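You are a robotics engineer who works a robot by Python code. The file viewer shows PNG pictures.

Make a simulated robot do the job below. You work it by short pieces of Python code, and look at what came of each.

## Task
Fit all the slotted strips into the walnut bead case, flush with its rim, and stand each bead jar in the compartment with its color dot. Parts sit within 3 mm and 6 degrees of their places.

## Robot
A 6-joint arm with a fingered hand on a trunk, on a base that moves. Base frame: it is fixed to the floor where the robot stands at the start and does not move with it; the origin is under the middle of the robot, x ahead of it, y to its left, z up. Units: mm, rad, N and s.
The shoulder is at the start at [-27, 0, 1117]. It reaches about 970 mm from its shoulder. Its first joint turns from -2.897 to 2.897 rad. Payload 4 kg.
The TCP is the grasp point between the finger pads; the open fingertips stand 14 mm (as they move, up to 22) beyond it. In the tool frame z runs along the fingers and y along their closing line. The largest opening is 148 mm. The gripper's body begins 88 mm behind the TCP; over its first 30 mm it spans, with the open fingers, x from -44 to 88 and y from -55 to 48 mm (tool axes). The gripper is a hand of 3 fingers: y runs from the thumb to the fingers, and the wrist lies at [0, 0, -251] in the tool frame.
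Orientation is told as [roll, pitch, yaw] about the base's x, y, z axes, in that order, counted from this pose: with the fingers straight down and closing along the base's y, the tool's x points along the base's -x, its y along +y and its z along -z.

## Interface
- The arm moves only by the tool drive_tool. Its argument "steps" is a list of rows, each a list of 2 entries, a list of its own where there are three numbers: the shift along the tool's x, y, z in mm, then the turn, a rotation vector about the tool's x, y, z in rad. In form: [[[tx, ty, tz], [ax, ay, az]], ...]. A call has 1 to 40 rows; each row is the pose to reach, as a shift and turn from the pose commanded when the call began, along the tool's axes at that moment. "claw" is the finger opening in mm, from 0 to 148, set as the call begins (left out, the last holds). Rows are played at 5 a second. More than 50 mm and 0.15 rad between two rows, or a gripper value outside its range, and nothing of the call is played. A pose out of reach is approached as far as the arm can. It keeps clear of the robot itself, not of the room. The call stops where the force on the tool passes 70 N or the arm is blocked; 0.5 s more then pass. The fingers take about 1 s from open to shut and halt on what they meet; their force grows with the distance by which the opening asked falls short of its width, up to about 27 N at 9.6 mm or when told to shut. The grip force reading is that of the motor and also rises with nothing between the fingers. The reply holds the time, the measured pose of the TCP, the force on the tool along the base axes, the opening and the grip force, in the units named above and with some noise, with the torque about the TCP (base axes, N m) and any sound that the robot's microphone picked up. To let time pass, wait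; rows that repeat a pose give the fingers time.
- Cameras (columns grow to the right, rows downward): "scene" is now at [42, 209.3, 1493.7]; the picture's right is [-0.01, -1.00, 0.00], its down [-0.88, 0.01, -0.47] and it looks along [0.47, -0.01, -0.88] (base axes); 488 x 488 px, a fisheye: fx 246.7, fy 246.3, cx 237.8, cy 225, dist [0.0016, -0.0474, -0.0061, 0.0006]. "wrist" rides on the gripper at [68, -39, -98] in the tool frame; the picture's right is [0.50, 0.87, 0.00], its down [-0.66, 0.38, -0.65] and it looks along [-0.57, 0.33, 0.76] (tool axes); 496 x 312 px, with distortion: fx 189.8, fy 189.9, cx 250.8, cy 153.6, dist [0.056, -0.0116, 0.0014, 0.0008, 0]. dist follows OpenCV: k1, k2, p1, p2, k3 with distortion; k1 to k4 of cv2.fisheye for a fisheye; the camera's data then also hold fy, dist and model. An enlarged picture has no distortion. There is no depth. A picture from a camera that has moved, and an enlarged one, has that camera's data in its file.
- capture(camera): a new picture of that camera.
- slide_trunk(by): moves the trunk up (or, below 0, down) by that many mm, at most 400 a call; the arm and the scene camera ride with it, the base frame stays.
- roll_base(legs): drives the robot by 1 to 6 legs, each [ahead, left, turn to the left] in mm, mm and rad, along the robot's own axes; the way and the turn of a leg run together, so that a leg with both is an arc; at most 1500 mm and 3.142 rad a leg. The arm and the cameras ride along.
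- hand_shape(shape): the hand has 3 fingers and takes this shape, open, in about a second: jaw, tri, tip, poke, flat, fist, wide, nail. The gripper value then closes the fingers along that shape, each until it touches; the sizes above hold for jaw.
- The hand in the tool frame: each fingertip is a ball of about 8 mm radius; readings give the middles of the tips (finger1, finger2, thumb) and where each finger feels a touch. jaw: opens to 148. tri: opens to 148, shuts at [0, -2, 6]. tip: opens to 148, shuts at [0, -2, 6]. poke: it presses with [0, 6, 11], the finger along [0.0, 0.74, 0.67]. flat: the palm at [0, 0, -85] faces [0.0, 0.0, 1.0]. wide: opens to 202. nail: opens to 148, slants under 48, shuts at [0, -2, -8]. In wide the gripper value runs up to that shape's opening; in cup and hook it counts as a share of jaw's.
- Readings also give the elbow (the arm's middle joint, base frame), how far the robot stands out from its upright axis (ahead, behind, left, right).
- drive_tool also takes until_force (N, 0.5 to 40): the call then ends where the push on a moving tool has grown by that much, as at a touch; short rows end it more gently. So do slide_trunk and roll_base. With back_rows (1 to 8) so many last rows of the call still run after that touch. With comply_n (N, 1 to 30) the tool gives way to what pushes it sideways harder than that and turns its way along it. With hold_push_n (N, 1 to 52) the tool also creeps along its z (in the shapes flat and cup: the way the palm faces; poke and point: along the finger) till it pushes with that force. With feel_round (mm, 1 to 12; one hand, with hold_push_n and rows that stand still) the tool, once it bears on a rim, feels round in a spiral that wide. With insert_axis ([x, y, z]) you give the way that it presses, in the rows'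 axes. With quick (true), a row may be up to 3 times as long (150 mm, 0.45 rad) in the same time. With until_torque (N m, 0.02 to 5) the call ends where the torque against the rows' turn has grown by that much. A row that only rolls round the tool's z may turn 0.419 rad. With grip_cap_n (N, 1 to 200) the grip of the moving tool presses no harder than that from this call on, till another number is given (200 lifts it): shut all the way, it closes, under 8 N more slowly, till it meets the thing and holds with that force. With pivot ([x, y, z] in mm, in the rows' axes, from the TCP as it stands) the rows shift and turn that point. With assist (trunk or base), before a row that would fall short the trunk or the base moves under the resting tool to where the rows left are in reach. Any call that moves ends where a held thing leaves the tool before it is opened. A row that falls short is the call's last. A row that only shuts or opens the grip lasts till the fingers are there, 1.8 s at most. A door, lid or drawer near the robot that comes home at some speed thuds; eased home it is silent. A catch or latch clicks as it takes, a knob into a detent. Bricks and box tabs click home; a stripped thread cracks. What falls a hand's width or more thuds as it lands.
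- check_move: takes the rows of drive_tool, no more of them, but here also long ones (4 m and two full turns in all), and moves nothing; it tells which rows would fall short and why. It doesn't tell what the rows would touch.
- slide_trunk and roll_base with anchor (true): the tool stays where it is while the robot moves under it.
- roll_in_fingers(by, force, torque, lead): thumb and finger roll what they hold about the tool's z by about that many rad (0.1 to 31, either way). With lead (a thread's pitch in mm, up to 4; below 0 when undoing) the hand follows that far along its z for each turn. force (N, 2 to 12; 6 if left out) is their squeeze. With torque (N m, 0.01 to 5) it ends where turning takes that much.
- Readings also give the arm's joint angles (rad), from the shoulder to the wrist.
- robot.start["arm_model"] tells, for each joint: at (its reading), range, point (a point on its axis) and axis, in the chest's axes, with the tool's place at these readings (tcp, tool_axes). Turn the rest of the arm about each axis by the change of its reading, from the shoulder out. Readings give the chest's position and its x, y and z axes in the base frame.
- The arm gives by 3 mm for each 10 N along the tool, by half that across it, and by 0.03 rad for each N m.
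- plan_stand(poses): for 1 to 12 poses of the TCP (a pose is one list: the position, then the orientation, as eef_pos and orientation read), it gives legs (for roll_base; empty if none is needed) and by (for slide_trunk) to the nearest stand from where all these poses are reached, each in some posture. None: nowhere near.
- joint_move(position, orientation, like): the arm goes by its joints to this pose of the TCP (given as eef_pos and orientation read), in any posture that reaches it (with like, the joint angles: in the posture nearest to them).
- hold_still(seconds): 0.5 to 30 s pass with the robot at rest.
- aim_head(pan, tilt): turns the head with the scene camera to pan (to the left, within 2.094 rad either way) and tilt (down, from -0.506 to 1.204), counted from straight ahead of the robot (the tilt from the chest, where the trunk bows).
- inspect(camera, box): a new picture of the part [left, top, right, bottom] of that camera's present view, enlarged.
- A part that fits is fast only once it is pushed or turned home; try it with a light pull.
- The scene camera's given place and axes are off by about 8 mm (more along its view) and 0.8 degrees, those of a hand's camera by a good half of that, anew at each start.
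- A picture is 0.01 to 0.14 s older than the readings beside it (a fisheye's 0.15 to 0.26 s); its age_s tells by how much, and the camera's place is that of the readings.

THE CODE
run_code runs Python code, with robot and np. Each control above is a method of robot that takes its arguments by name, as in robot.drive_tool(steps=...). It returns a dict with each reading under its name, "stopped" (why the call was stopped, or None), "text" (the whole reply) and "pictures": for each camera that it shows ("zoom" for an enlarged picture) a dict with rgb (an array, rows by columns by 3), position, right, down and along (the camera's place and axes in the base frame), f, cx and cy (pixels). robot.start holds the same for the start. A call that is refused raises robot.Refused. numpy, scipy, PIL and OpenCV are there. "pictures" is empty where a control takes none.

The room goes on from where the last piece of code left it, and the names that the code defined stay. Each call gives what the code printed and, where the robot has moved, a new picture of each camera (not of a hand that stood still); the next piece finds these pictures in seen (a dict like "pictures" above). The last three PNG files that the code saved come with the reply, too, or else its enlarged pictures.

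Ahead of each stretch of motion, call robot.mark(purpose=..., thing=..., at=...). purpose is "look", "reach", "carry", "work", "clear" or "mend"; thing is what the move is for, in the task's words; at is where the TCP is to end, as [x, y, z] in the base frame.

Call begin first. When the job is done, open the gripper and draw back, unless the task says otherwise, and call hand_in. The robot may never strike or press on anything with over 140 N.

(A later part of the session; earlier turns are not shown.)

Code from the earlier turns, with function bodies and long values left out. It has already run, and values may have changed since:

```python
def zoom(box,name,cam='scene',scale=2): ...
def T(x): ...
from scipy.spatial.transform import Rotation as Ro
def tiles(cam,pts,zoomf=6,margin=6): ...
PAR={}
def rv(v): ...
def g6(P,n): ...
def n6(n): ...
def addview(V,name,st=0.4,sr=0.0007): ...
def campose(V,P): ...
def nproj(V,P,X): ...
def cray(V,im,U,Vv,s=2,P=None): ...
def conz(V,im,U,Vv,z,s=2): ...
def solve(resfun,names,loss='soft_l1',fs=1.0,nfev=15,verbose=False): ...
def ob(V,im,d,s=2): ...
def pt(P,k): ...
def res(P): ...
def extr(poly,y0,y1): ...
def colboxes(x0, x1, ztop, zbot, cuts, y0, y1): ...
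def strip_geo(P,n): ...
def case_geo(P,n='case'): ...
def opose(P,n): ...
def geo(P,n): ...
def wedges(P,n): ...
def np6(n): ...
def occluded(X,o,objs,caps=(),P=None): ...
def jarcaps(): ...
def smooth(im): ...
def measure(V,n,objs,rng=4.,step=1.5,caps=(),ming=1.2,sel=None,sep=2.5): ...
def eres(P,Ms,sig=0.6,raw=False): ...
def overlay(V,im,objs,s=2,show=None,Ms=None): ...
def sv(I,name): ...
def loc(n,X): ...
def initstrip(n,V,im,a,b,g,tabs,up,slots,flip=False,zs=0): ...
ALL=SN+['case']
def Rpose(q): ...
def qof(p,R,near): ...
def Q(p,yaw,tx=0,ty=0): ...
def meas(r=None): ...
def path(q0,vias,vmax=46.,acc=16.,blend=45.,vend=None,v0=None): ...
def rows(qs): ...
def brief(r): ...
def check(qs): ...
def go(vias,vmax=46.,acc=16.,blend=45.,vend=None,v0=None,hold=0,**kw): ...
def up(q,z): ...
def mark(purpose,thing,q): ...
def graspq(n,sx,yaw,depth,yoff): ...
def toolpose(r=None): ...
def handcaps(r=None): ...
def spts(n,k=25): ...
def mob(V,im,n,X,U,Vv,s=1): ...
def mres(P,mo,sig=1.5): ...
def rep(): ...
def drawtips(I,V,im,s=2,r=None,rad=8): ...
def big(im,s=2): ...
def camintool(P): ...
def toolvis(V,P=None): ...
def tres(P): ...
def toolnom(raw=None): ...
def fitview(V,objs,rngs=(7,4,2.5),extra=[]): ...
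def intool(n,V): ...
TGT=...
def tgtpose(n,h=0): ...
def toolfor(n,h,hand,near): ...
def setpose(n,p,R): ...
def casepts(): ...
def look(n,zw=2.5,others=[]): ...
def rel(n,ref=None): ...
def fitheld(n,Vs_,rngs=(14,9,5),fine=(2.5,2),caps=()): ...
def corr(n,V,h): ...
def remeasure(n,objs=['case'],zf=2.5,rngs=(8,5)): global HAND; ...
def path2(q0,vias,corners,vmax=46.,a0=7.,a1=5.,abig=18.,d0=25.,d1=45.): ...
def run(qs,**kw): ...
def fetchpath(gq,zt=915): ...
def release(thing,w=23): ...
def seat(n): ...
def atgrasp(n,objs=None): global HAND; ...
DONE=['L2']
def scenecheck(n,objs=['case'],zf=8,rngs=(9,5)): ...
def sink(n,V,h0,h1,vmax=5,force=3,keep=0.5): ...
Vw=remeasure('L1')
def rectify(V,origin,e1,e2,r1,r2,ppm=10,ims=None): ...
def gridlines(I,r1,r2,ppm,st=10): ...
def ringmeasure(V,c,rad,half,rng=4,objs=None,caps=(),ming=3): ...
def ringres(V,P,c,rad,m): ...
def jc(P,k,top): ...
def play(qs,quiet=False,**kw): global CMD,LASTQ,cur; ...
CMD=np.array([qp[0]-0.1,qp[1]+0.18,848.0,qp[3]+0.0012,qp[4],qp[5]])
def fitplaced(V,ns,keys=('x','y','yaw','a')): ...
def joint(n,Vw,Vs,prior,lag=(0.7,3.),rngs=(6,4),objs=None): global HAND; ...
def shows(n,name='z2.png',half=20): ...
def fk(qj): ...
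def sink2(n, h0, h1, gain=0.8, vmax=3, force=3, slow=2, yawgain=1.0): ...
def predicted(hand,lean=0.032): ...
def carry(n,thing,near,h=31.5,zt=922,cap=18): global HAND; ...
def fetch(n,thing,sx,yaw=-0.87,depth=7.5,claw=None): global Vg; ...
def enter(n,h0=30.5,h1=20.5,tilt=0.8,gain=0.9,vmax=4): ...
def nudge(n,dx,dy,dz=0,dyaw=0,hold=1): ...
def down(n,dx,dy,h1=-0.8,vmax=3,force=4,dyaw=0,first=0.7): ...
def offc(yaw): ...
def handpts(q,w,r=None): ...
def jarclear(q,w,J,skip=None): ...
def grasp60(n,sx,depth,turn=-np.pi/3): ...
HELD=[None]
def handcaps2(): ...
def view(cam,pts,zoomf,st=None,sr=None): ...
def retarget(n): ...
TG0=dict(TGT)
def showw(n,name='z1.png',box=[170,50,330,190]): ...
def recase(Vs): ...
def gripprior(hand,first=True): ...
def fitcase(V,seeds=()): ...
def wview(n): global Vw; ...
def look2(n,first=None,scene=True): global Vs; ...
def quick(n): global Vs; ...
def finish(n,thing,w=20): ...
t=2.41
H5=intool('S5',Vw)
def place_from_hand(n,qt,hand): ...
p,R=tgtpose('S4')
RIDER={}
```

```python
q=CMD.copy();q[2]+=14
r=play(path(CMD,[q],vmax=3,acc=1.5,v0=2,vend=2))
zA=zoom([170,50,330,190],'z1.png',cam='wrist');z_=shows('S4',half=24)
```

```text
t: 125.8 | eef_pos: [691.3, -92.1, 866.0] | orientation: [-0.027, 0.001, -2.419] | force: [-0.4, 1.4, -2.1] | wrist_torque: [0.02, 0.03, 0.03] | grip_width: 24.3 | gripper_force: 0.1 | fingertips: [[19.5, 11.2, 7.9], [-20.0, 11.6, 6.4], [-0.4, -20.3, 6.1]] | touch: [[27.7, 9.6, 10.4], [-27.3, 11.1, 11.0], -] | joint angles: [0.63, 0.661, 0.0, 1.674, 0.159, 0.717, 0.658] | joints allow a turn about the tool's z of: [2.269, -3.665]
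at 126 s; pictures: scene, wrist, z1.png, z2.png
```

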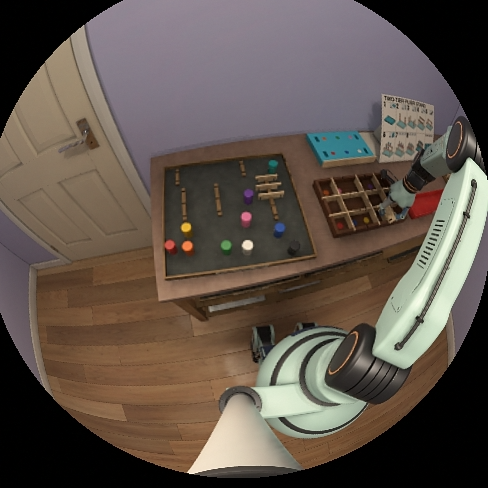

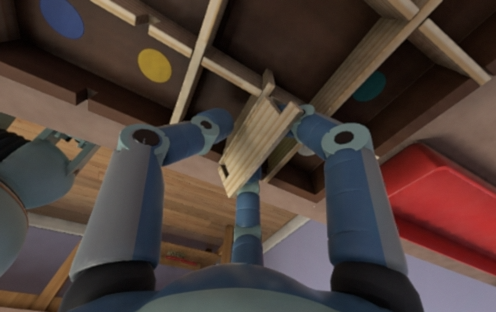

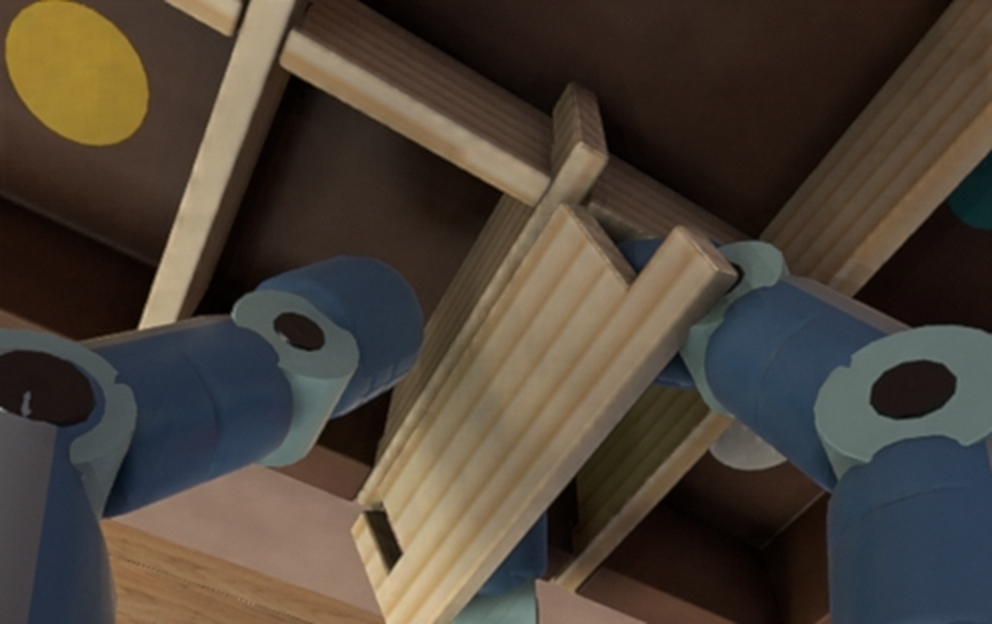

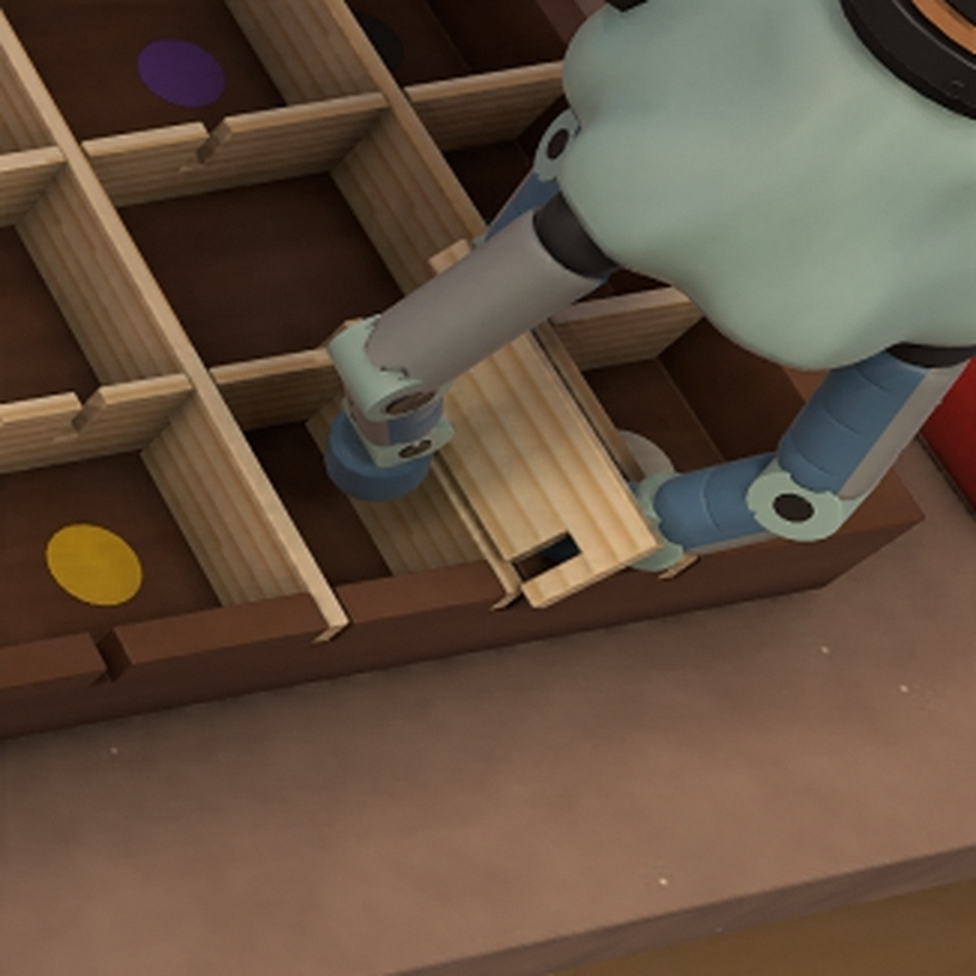

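```python
q=CMD.copy();q[2]+=10
r=play(path(CMD,[q],vmax=2.5,acc=1.5,v0=2,vend=2))
zA=zoom([170,50,330,190],'z1.png',cam='wrist');z_=shows('S4',half=24)
```

```text
t: 127.4 | eef_pos: [690.3, -92.8, 875.6] | orientation: [-0.027, 0.003, -2.419] | force: [0.3, -0.3, -0.2] | wrist_torque: [-0.03, -0.01, -0.02] | grip_width: 24.1 | gripper_force: 0.1 | fingertips: [[18.0, 10.1, 6.1], [-18.3, 10.9, 5.8], [-0.4, -20.3, 6.1]] | joint angles: [0.634, 0.642, 0.0, 1.676, 0.157, 0.733, 0.66] | joints allow a turn about the tool's z of: [2.269, -3.665]
at 127 s; pictures: scene, wrist, z1.png, z2.png
```

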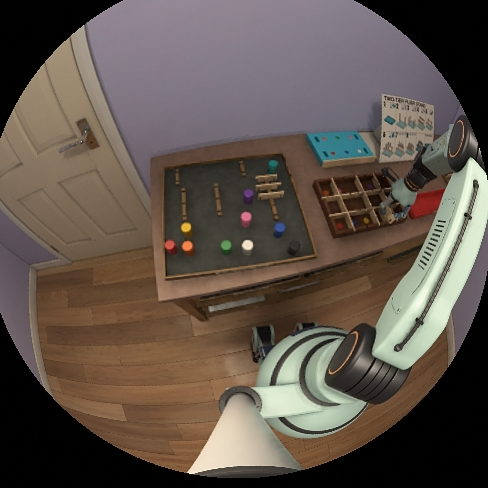

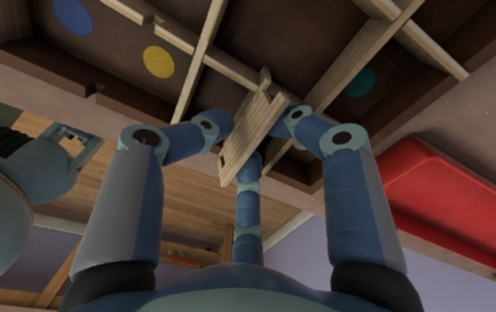

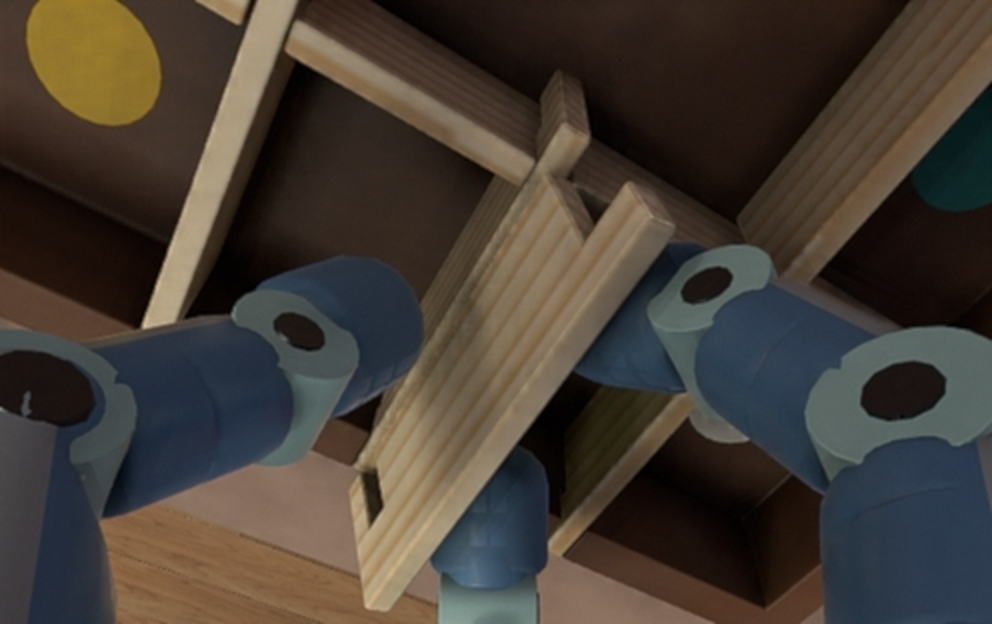

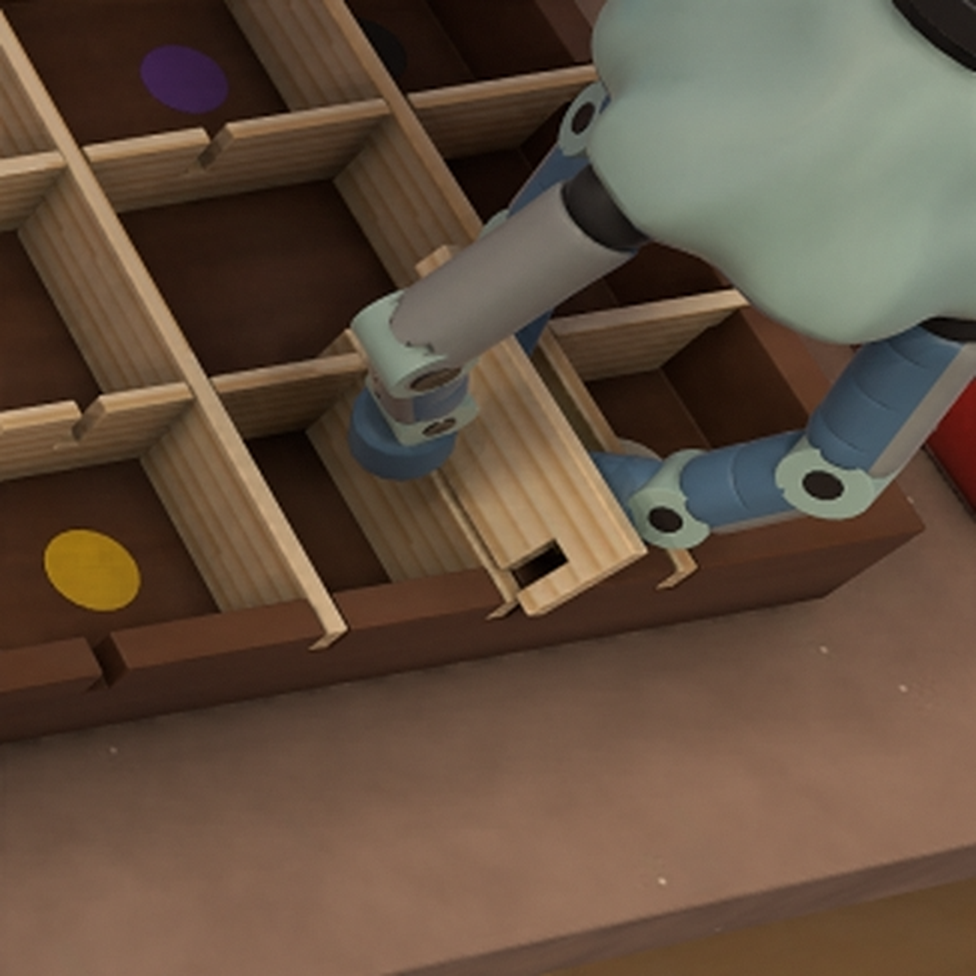

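```python
HELD[0]='S5'
q=toolnom();R=Rpose(q);setpose('S5',q[:3]+R@[0,4,-3],R@rv([0.3,0,0])@np.diag([-1.,1,-1]))
Vs=view('scene',casepts(),7.5)
def recase(Vs,rngs=(12,8,5,3,2.5)):
    p0,R0c=opose(PAR,'case');rels={n:(R0c.T@(opose(PAR,n)[0]-p0),R0c.T@opose(PAR,n)[1]) for n in DONE}
    for k,v in zip(n6(Vs['name']),(0.05,-0.2,0.28,-0.0001,0.0002,-0.0001)): PAR[k]=v
    for rng in rngs:
        M=[measure(Vs,'case',ALL,rng,caps=jarcaps())];solve(lambda P:eres(P,M,max(1.,rng/3)),['case_x','case_y','case_yaw'],loss='cauchy')
        p,R=opose(PAR,'case')
        for n,(a_,b_) in rels.items(): setpose(n,p+R@a_,R@b_)
    print('case moved',np.round(R0c.T@(p-p0),2),round(Ro.from_matrix(R0c.T@R).as_rotvec()[2],4),'med',np.median(abs(eres(PAR,M,raw=True))))
recase(Vs)
Vw=view('wrist',np.vstack([casepts(),spts('S5')]),2.2);Vw['ims']+=tiles('wrist',spts('S5'),4.5)['ims']+[zA];fitcase(Vw)
L=41.6
mo=[mob(Vw,zA,'S5',[-L,-t,-8.15],627,181,2),mob(Vw,zA,'S5',[-L,-t,0],655,219,2),mob(Vw,zA,'S5',[-L+10,-t,-27.2],547,173,2),mob(Vw,zA,'S5',[-L+10,-t,-8.15],583,243,2),mob(Vw,zA,'S5',[L,-t,0],364,608,2),mob(Vw,zA,'S5',[L,-t,-27.2],349,490,2)]
solve(lambda P:mres(P,mo),np6('S5'),loss=None,nfev=40);print(mres(PAR,mo,1).round(1))
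M5=fitheld('S5',[Vw],rngs=(5,));H5=intool('S5',Vw);print(H5)
for nme,X in dict(bottom_far=[-31.6,0,-27.2],bottom_near=[41.6,0,-27.2],top_far=[-41.6,0,0],top_near=[41.6,0,0]).items(): print(nme,np.round(H5[0]+H5[1]@X,1),np.round(loc('case',opose(PAR,'S5')[0]+opose(PAR,'S5')[1]@X),1))
fitplaced([Vw,Vs],DONE,keys=('x','y','z','yaw','a'))
sv(overlay(Vw,zA,['case','S5']+DONE),'z1.png');sv(overlay(Vs,z_,['case','S5']+DONE),'z2.png')
```

```text
case moved [-0.43 -1.47 -0.  ] -0.0074 med 0.2328258475908598
   strips 177 100 med 0.29 [ 1.492  -1.4911 -0.9667 -0.0007 -0.002  -0.0006]
   zero 177 101 med 0.28 [ 1.5453 -1.4615 -0.9303 -0.0005 -0.0024 -0.0005]
[ 1.1  0.3 -1.8 -0.9  0.  -0.7  0.9  1.2  0.5 -0.1 -0.7  0.2]
S5 [('v55w', 108, 0.41)] sd [0.0318 0.1559 0.3089 0.0017 0.0028 0.0035]
(array([-2.56  ,  2.7013, -4.6794]), array([[-1.    ,  0.0027,  0.0011],
       [ 0.0029,  0.9697,  0.2442],
       [-0.0004,  0.2442, -0.9697]]))
bottom_far [29.  -4.  21.7] [ 59. -36.   1.]
bottom_near [-44.2  -3.8  21.7] [  59.3 -109.2    0.9]
top_far [39.   2.6 -4.7] [ 66.3 -26.   27.2]
top_near [-44.2   2.8  -4.7] [  66.7 -109.2   27. ]
  L2 369 off seat [-0.05 -0.36 -0.24] [-0.0035 -0.      0.    ]
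  L1 356 off seat [ 0.49 -0.17 -0.2 ] [-0.0006 -0.      0.0005]
  C2 205 off seat [-0.42  0.02 -0.23] [-0.0052  0.     -0.0007]
  C1 160 off seat [-0.35 -0.59 -0.48] [0.0003 0.     0.0018]
  C3 157 off seat [-0.29 -0.35 -0.16] [-0.005   0.     -0.0013]
  S4 86 off seat [-0.1   0.31 -0.35] [-0.0029  0.     -0.0001]
at 127 s; pictures: z1.png, z2.png
```

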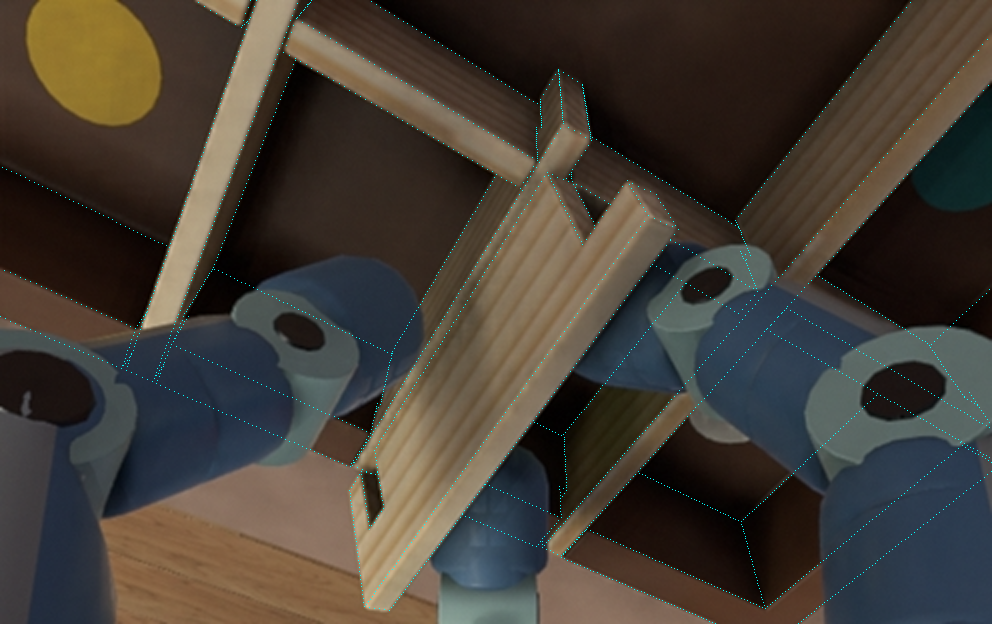

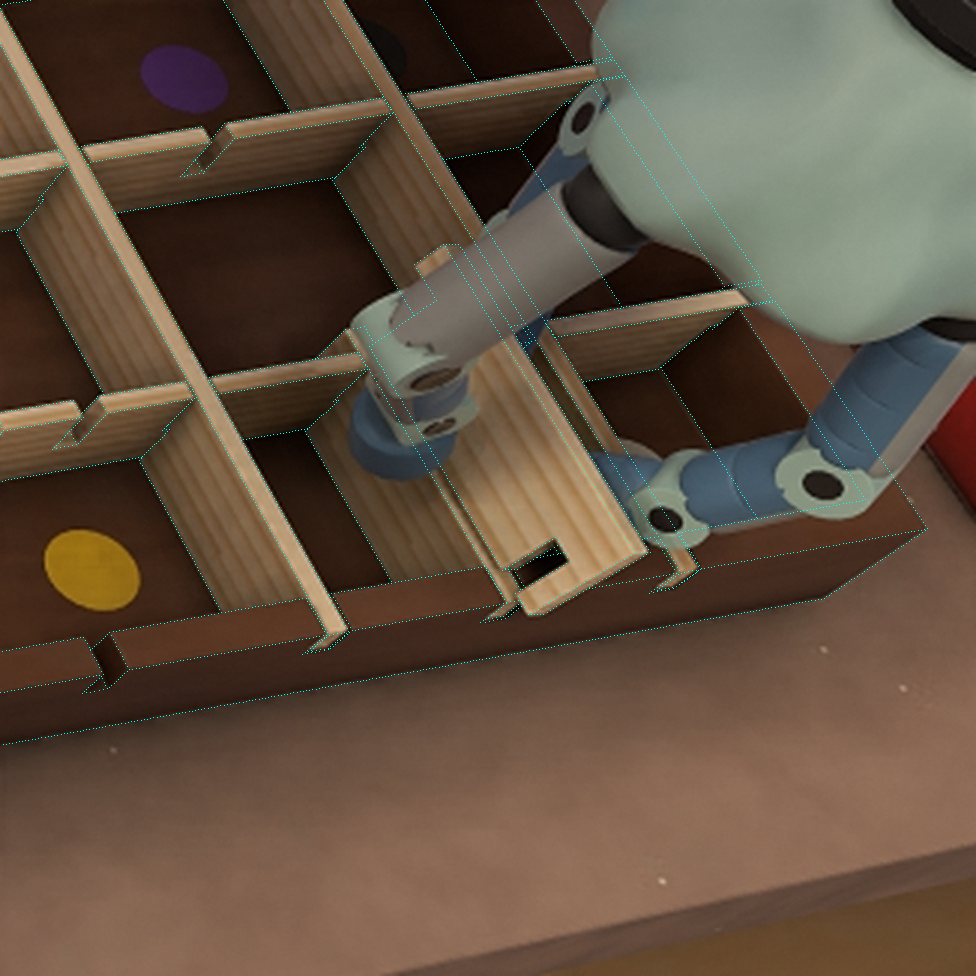

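```python
q=CMD.copy();q[:3]+=Rpose(CMD)@[-1.2,0.5,-4.3]
r=play(path(CMD,[q],vmax=2.5,acc=1.5,v0=2,vend=2),quiet=True)
r=play([CMD],claw=0,grip_cap_n=18)
zA=zoom([170,50,330,190],'z1.png',cam='wrist');z_=shows('S4',half=24)
```

```text
t: 129.4 | eef_pos: [691.9, -93.0, 881.0] | orientation: [-0.027, 0.003, -2.419] | force: [-0.8, 0.2, 0.7] | mean force: [-0.11, 0.05, 0.06] | wrist_torque: [-0.01, 0.01, 0.0] | grip_width: 2.8 | gripper_force: 16.1 | fingertips: [[6.9, 4.9, 6.7], [-7.5, 5.0, 6.7], [0.3, -13.1, 6.1]] | touch: [[3.3, 1.7, 7.2], [-3.9, 1.2, 7.6], [0.0, -7.0, 7.7]] | joint angles: [0.635, 0.634, 0.0, 1.677, 0.155, 0.742, 0.658] | joints allow a turn about the tool's z of: [2.269, -3.665]
at 130 s; pictures: scene, wrist, z1.png, z2.png
```

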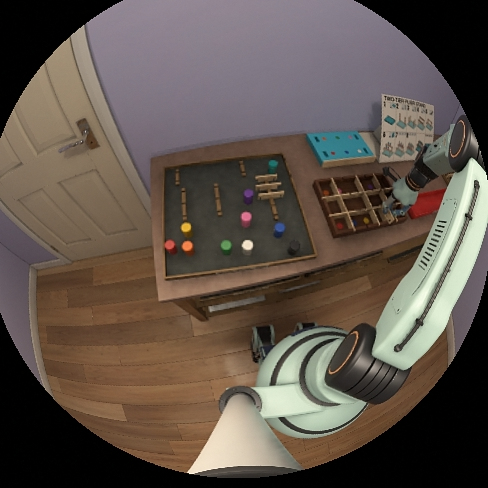

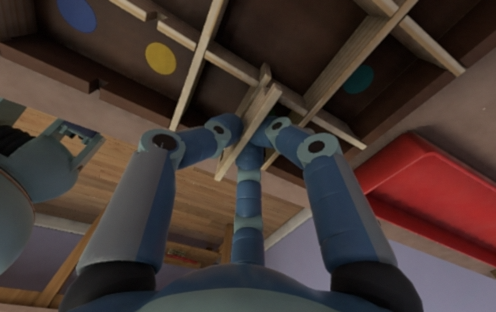

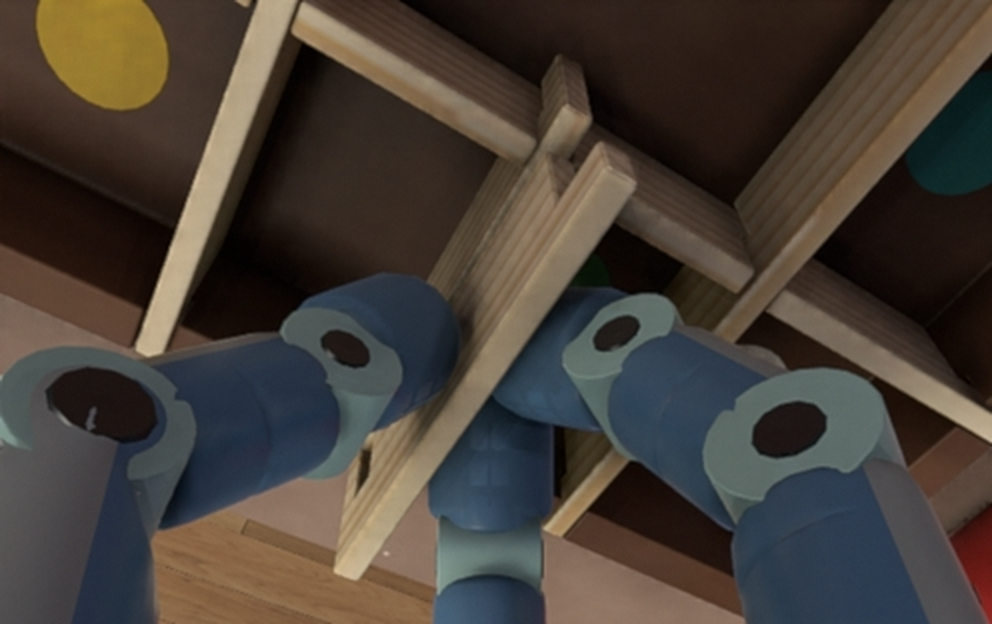

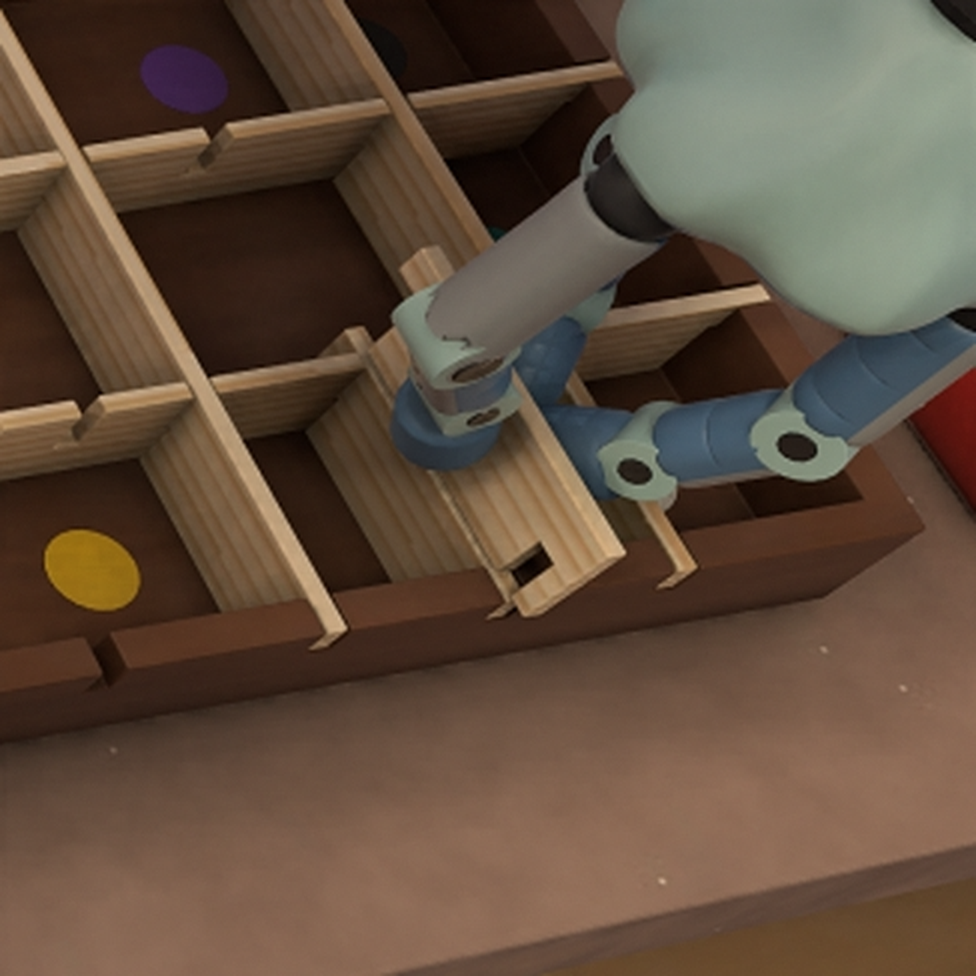

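```python
H0=(np.array([-1.4,-3.8,-0.4]),np.diag([-1.,1,-1]));HAND=predicted(H0);TGT['S5']=TG0['S5']
hv=toolfor('S5',31.5,HAND,-2.41)+offc(-2.41)
mark('carry','short slotted strip',toolfor('S5',0,HAND,-2.41))
qs=path2(CMD,[up(CMD,903),up(hv,903),hv],[(14,25),(25,10)],a0=5,a1=4.5,d1=35,vmax=35);qs=np.vstack([qs,qs[-1]])
r=run(qs)
look2('S5',first=H0)
fitplaced([Vw,Vs],['L1','L2']);retarget('S5');rel('S5')
showw('S5');z_=shows('S5')
```

```text
t: 131.9 | eef_pos: [783.6, -0.8, 882.0] | orientation: [-0.027, 0.003, -2.419] | force: [0.1, 0.0, 0.8] | wrist_torque: [-0.01, -0.01, -0.02] | grip_width: 2.6 | gripper_force: 17.4 | fingertips: [[5.9, 5.2, 5.0], [-4.7, 5.4, 5.1], [0.3, -10.6, 5.5]] | touch: [-, -, [1.3, -4.4, 6.0]] | joint angles: [0.478, 0.834, 0.0, 1.227, 0.108, 0.972, 0.871] | joints allow a turn about the tool's z of: [2.094, -3.84]
   strips 342 205 med 0.27 [ 1.1858 -1.344  -2.0402 -0.0006  0.0003  0.0008]
   zero 342 205 med 0.26 [ 1.1877 -1.3467 -2.0352 -0.0006  0.0003  0.0008]
v57s 784 med 0.19 [ 0.0174  0.0044  0.0233  0.      0.0001 -0.0002]
S5 wrist 82 0.3 scene 73 0.23 lag [-0.15, -0.58, 0.88] prior res [ 0.3  1.  -1.3] sd [0.0315 0.1063 0.231  0.0011 0.0022 0.0031]
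in hand [-1.02 -2.89 -2.8 ] change [ 0.38  1.05 -0.81] [-0.0068 -0.0001  0.0031]
S5 in its seat frame: centre [-0.77  1.52 31.96] rot [-0.0026  0.0055  0.0049]
   end -42 top [-0.77  1.32 32.19] bottom [-0.92  1.25 32.19]
   end 42 top [-0.77  1.73 31.73] bottom [-0.92  1.65 31.73]
  L1 450 off seat [ 0.51 -0.44 -0.2 ] [0.0019 0.     0.0015]
  L2 411 off seat [-0.28 -0.49 -0.24] [-0.0018 -0.      0.0003]
seat moved to [52.26 62.6 ]
S5 in its seat frame: centre [-1.03  1.27 31.96] rot [-0.0026  0.0055  0.0049]
   end -42 top [-1.02  1.06 32.19] bottom [-1.18  0.99 32.19]
   end 42 top [-1.03  1.47 31.73] bottom [-1.18  1.4  31.73]
at 132 s; pictures: scene, wrist, z1.png, z2.png
```

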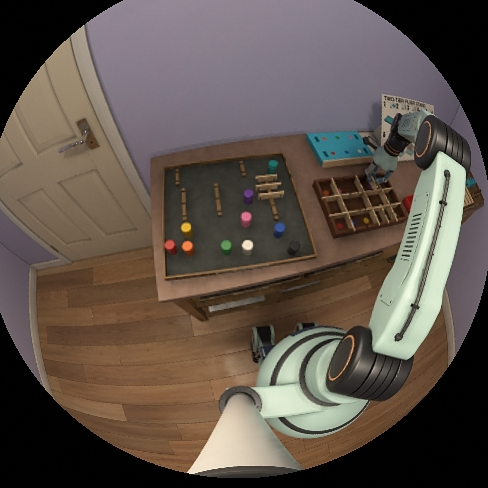

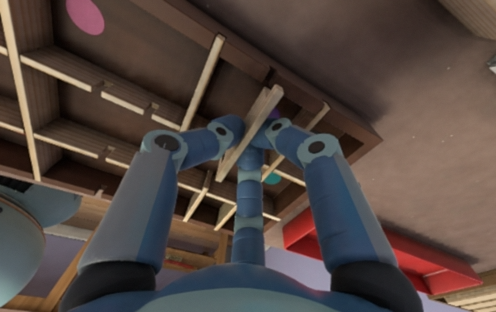

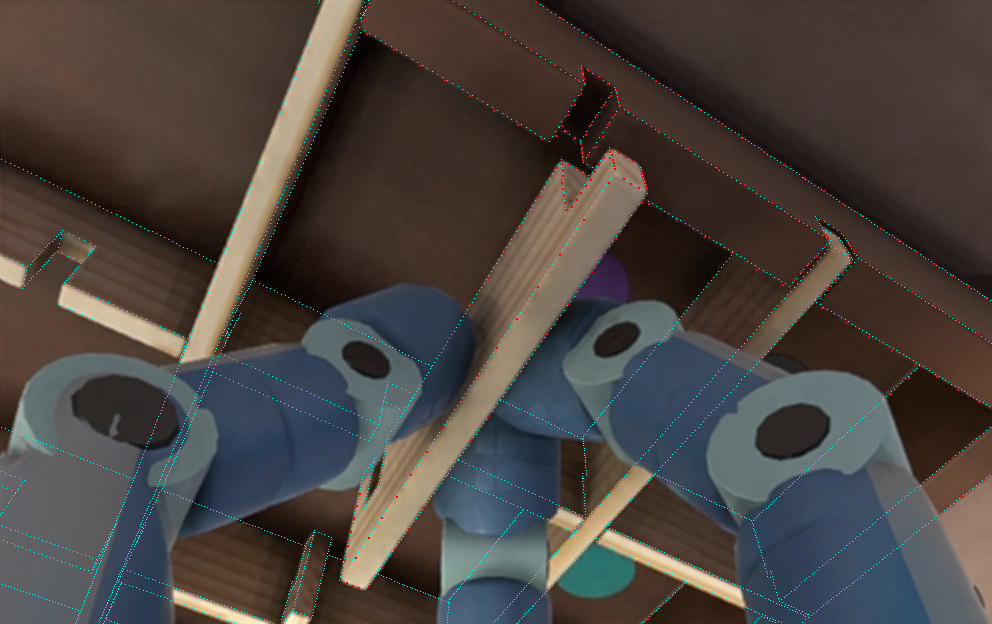

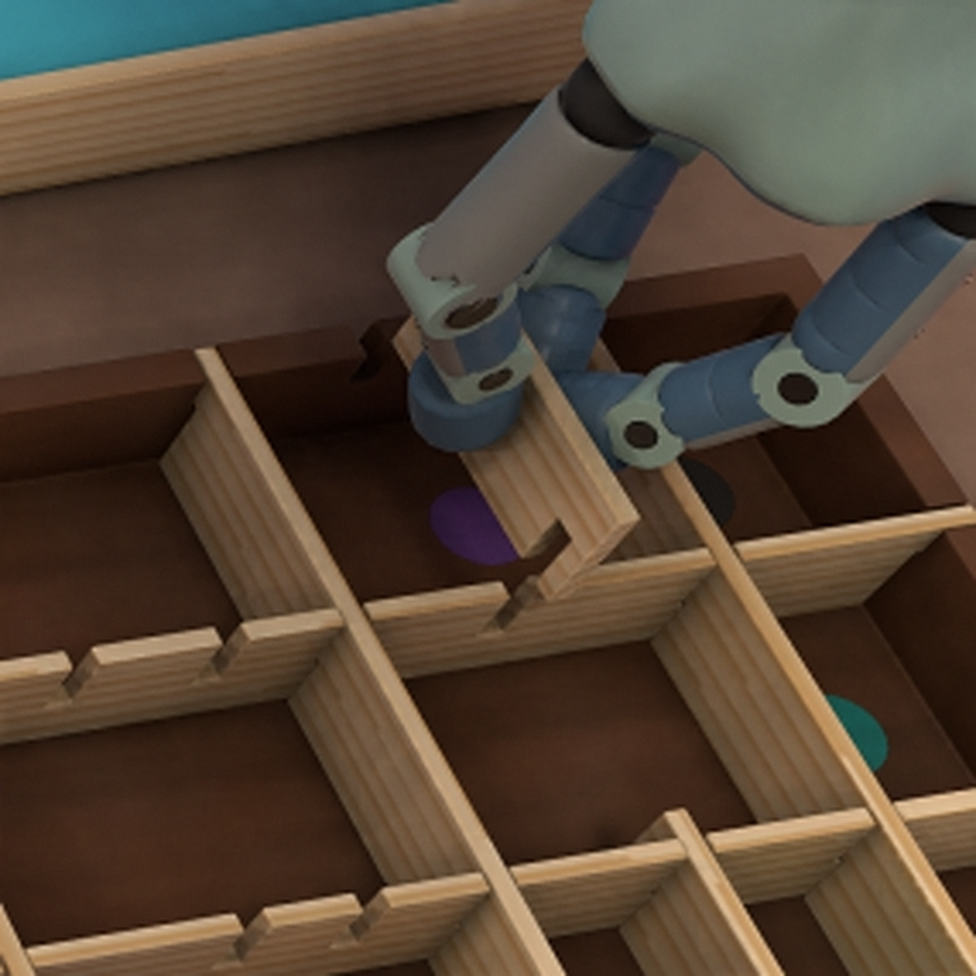

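```python
r=down('S5',1.1,-1.15,h1=20,first=0.8,force=3)
quick('S5');z_=shows('S5')
```

```text
t: 133.4 | eef_pos: [782.9, -1.8, 869.1] | orientation: [-0.027, 0.003, -2.419] | force: [0.2, 0.1, 0.0] | wrist_torque: [-0.01, 0.02, 0.01] | grip_width: 2.6 | gripper_force: 18.3 | fingertips: [[5.9, 5.2, 5.0], [-4.7, 5.4, 5.1], [0.3, -10.6, 5.5]] | touch: [-, -, [-0.1, -4.7, 6.0]] | joint angles: [0.476, 0.846, 0.0, 1.241, 0.11, 0.946, 0.867] | joints allow a turn about the tool's z of: [2.094, -3.84]
   strips 328 196 med 0.26 [ 0.9463 -0.7617 -0.9758 -0.0013 -0.001  -0.0002]
   zero 328 196 med 0.27 [ 0.9385 -0.7745 -0.9746 -0.0014 -0.0009 -0.0002]
held outline px: median 0.21, 70% 0.41
S5 in its seat frame: centre [ 1.   -0.16 19.32] rot [-0.0031  0.0051  0.0049]
   end -42 top [ 1.   -0.37 19.53] bottom [ 0.86 -0.45 19.53]
   end 42 top [ 1.    0.04 19.1 ] bottom [ 0.86 -0.05 19.1 ]
at 133 s; pictures: scene, wrist, z2.png
```

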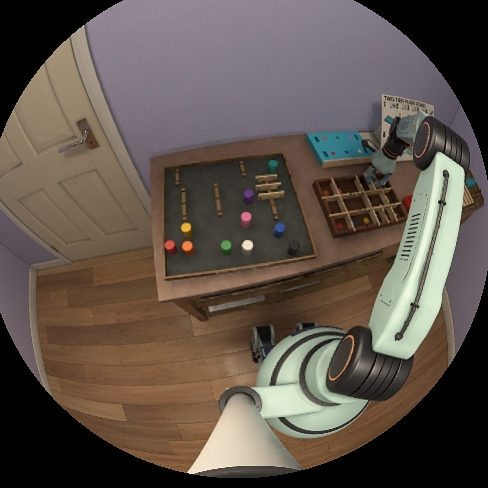

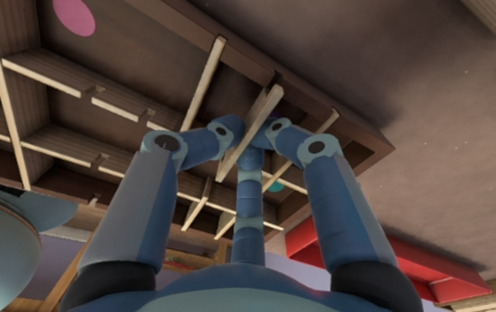

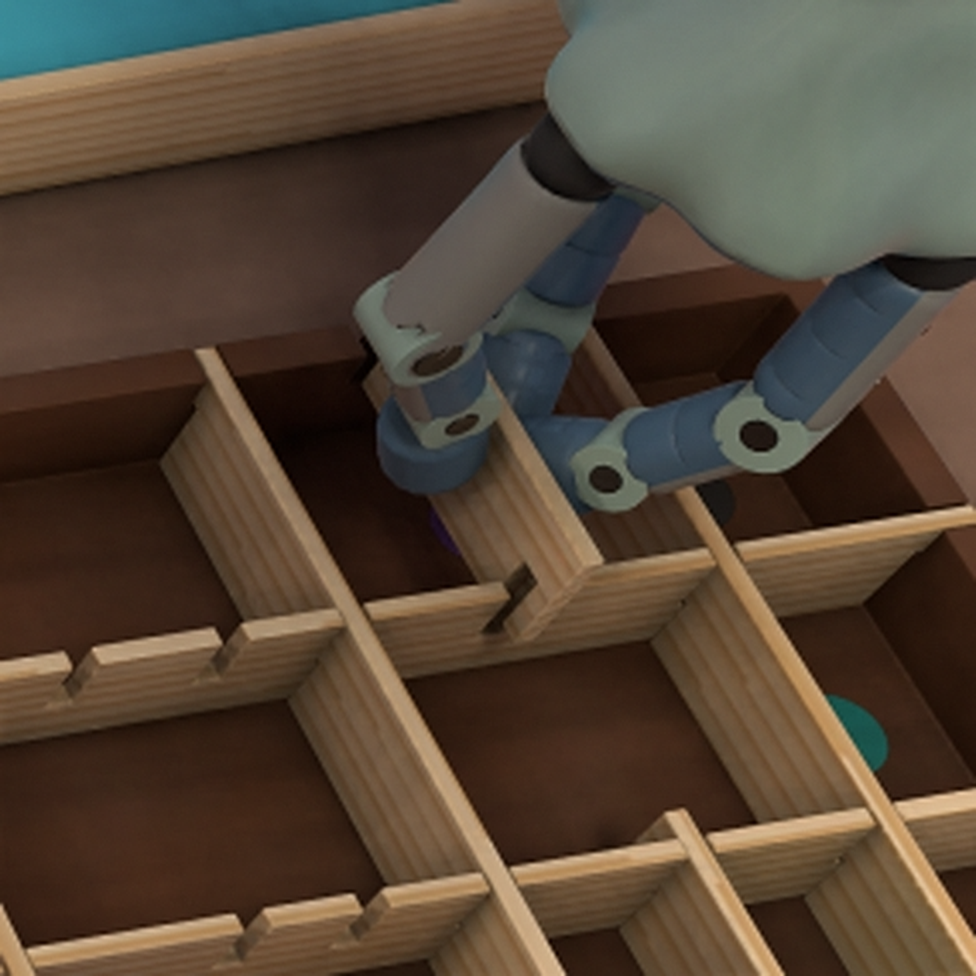

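```python
r=down('S5',-0.7,0.1,h1=15.3,first=0.8,force=3)
quick('S5');z_=shows('S5')
```

```text
t: 134.5 | eef_pos: [782.5, -1.2, 866.0] | orientation: [-0.027, 0.003, -2.419] | force: [0.5, -0.4, 0.2] | wrist_torque: [-0.01, 0.0, 0.0] | grip_width: 2.6 | gripper_force: 18.4 | fingertips: [[5.9, 5.2, 5.0], [-4.7, 5.4, 5.1], [0.3, -10.6, 5.5]] | touch: [-, -, [1.0, -5.2, 6.1]] | joint angles: [0.476, 0.855, 0.0, 1.237, 0.11, 0.941, 0.869] | joints allow a turn about the tool's z of: [2.094, -3.84]
   strips 336 192 med 0.3 [ 1.0225 -1.9028 -1.6046  0.0025  0.0013  0.0009]
   zero 280 99 med 0.75 [-0.5588  0.3382  0.5181  0.0057  0.0015  0.0059]
held outline px: median 0.28, 70% 0.53
S5 in its seat frame: centre [ 0.07  0.15 15.44] rot [-0.0024  0.0059  0.0051]
   end -42 top [ 0.07 -0.06 15.69] bottom [-0.09 -0.12 15.69]
   end 42 top [ 0.07  0.36 15.19] bottom [-0.09  0.3  15.19]
at 135 s; pictures: scene, wrist, z2.png
```

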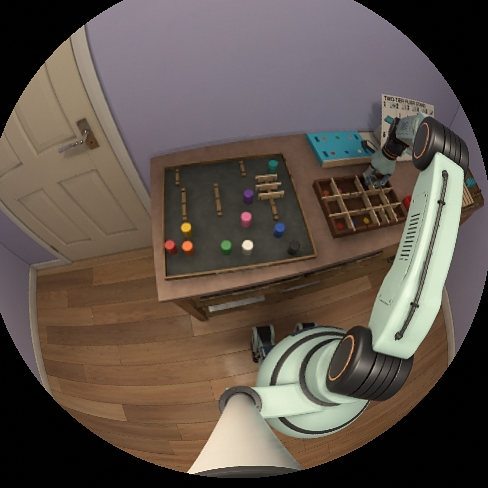

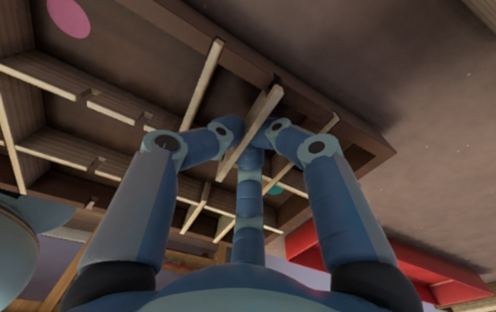

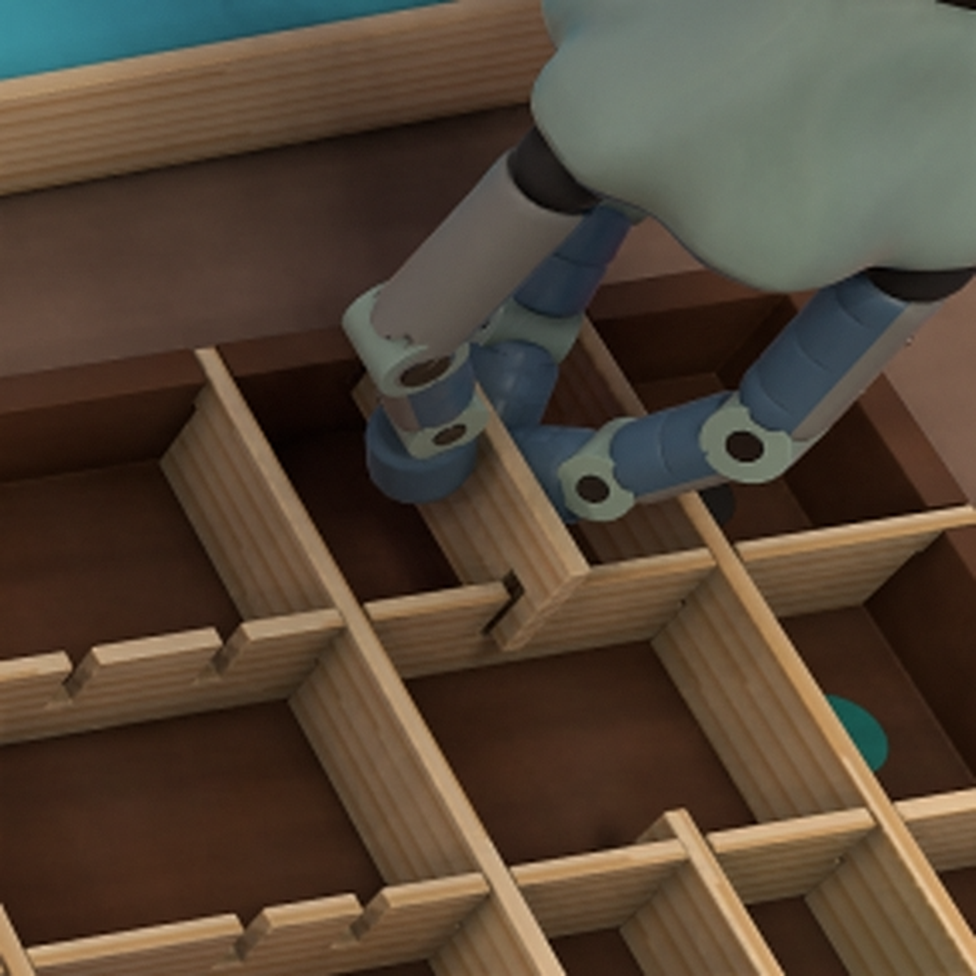

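```python
def height(n): return opose(PAR,n)[0][2]-tgtpose(n)[0][2]
r=down('S5',0,0,h1=-0.3,first=1.5,force=4)
quick('S5')
if height('S5')<1.5:
    mark('clear','short slotted strip',up(CMD,890));r=play([CMD],claw=17)
z_=shows('S5');zA=zoom([170,50,330,190],'z1.png',cam='wrist')
```

```text
t: 136.2 | eef_pos: [781.8, -1.9, 850.8] | orientation: [-0.027, 0.003, -2.419] | force: [0.3, 0.5, 2.6] | wrist_torque: [-0.03, 0.01, -0.01] | grip_width: 2.6 | gripper_force: 17.8 | fingertips: [[5.9, 5.2, 5.0], [-4.7, 5.4, 5.1], [0.3, -10.6, 5.5]] | touch: [-, -, [0.2, -4.8, 6.6]] | joint angles: [0.475, 0.878, 0.0, 1.237, 0.112, 0.916, 0.866] | joints allow a turn about the tool's z of: [2.094, -3.84]
   strips 317 187 med 0.29 [ 0.8974 -1.0096 -2.0121  0.0032  0.0004 -0.0002]
   zero 294 126 med 0.45 [ 0.413  -0.4548 -1.3484  0.0036  0.0002  0.0015]
held outline px: median 0.23, 70% 0.80
S5 in its seat frame: centre [0.58 0.27 0.64] rot [-0.0035  0.0066  0.0044]
   end -42 top [0.58 0.08 0.92] bottom [ 0.4  -0.01  0.92]
   end 42 top [0.58 0.45 0.37] bottom [0.4  0.35 0.37]
t: 137.5 | eef_pos: [782.6, -1.4, 853.0] | orientation: [-0.023, 0.004, -2.418] | force: [1.9, 2.3, 4.2] | mean force: [0.7, 0.48, 1.85] | wrist_torque: [-0.11, 0.01, 0.03] | grip_width: 16.8 | gripper_force: 0.1 | fingertips: [[10.6, 8.5, 5.1], [-8.8, 7.4, 3.9], [-0.3, -17.1, 6.1]] | touch: [[31.9, 15.6, -3.1], [-30.8, 15.9, -3.5], -] | joint angles: [0.473, 0.878, 0.0, 1.236, 0.108, 0.918, 0.869] | joints allow a turn about the tool's z of: [2.094, -3.84]
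at 138 s; pictures: scene, wrist, z2.png, z1.png
```

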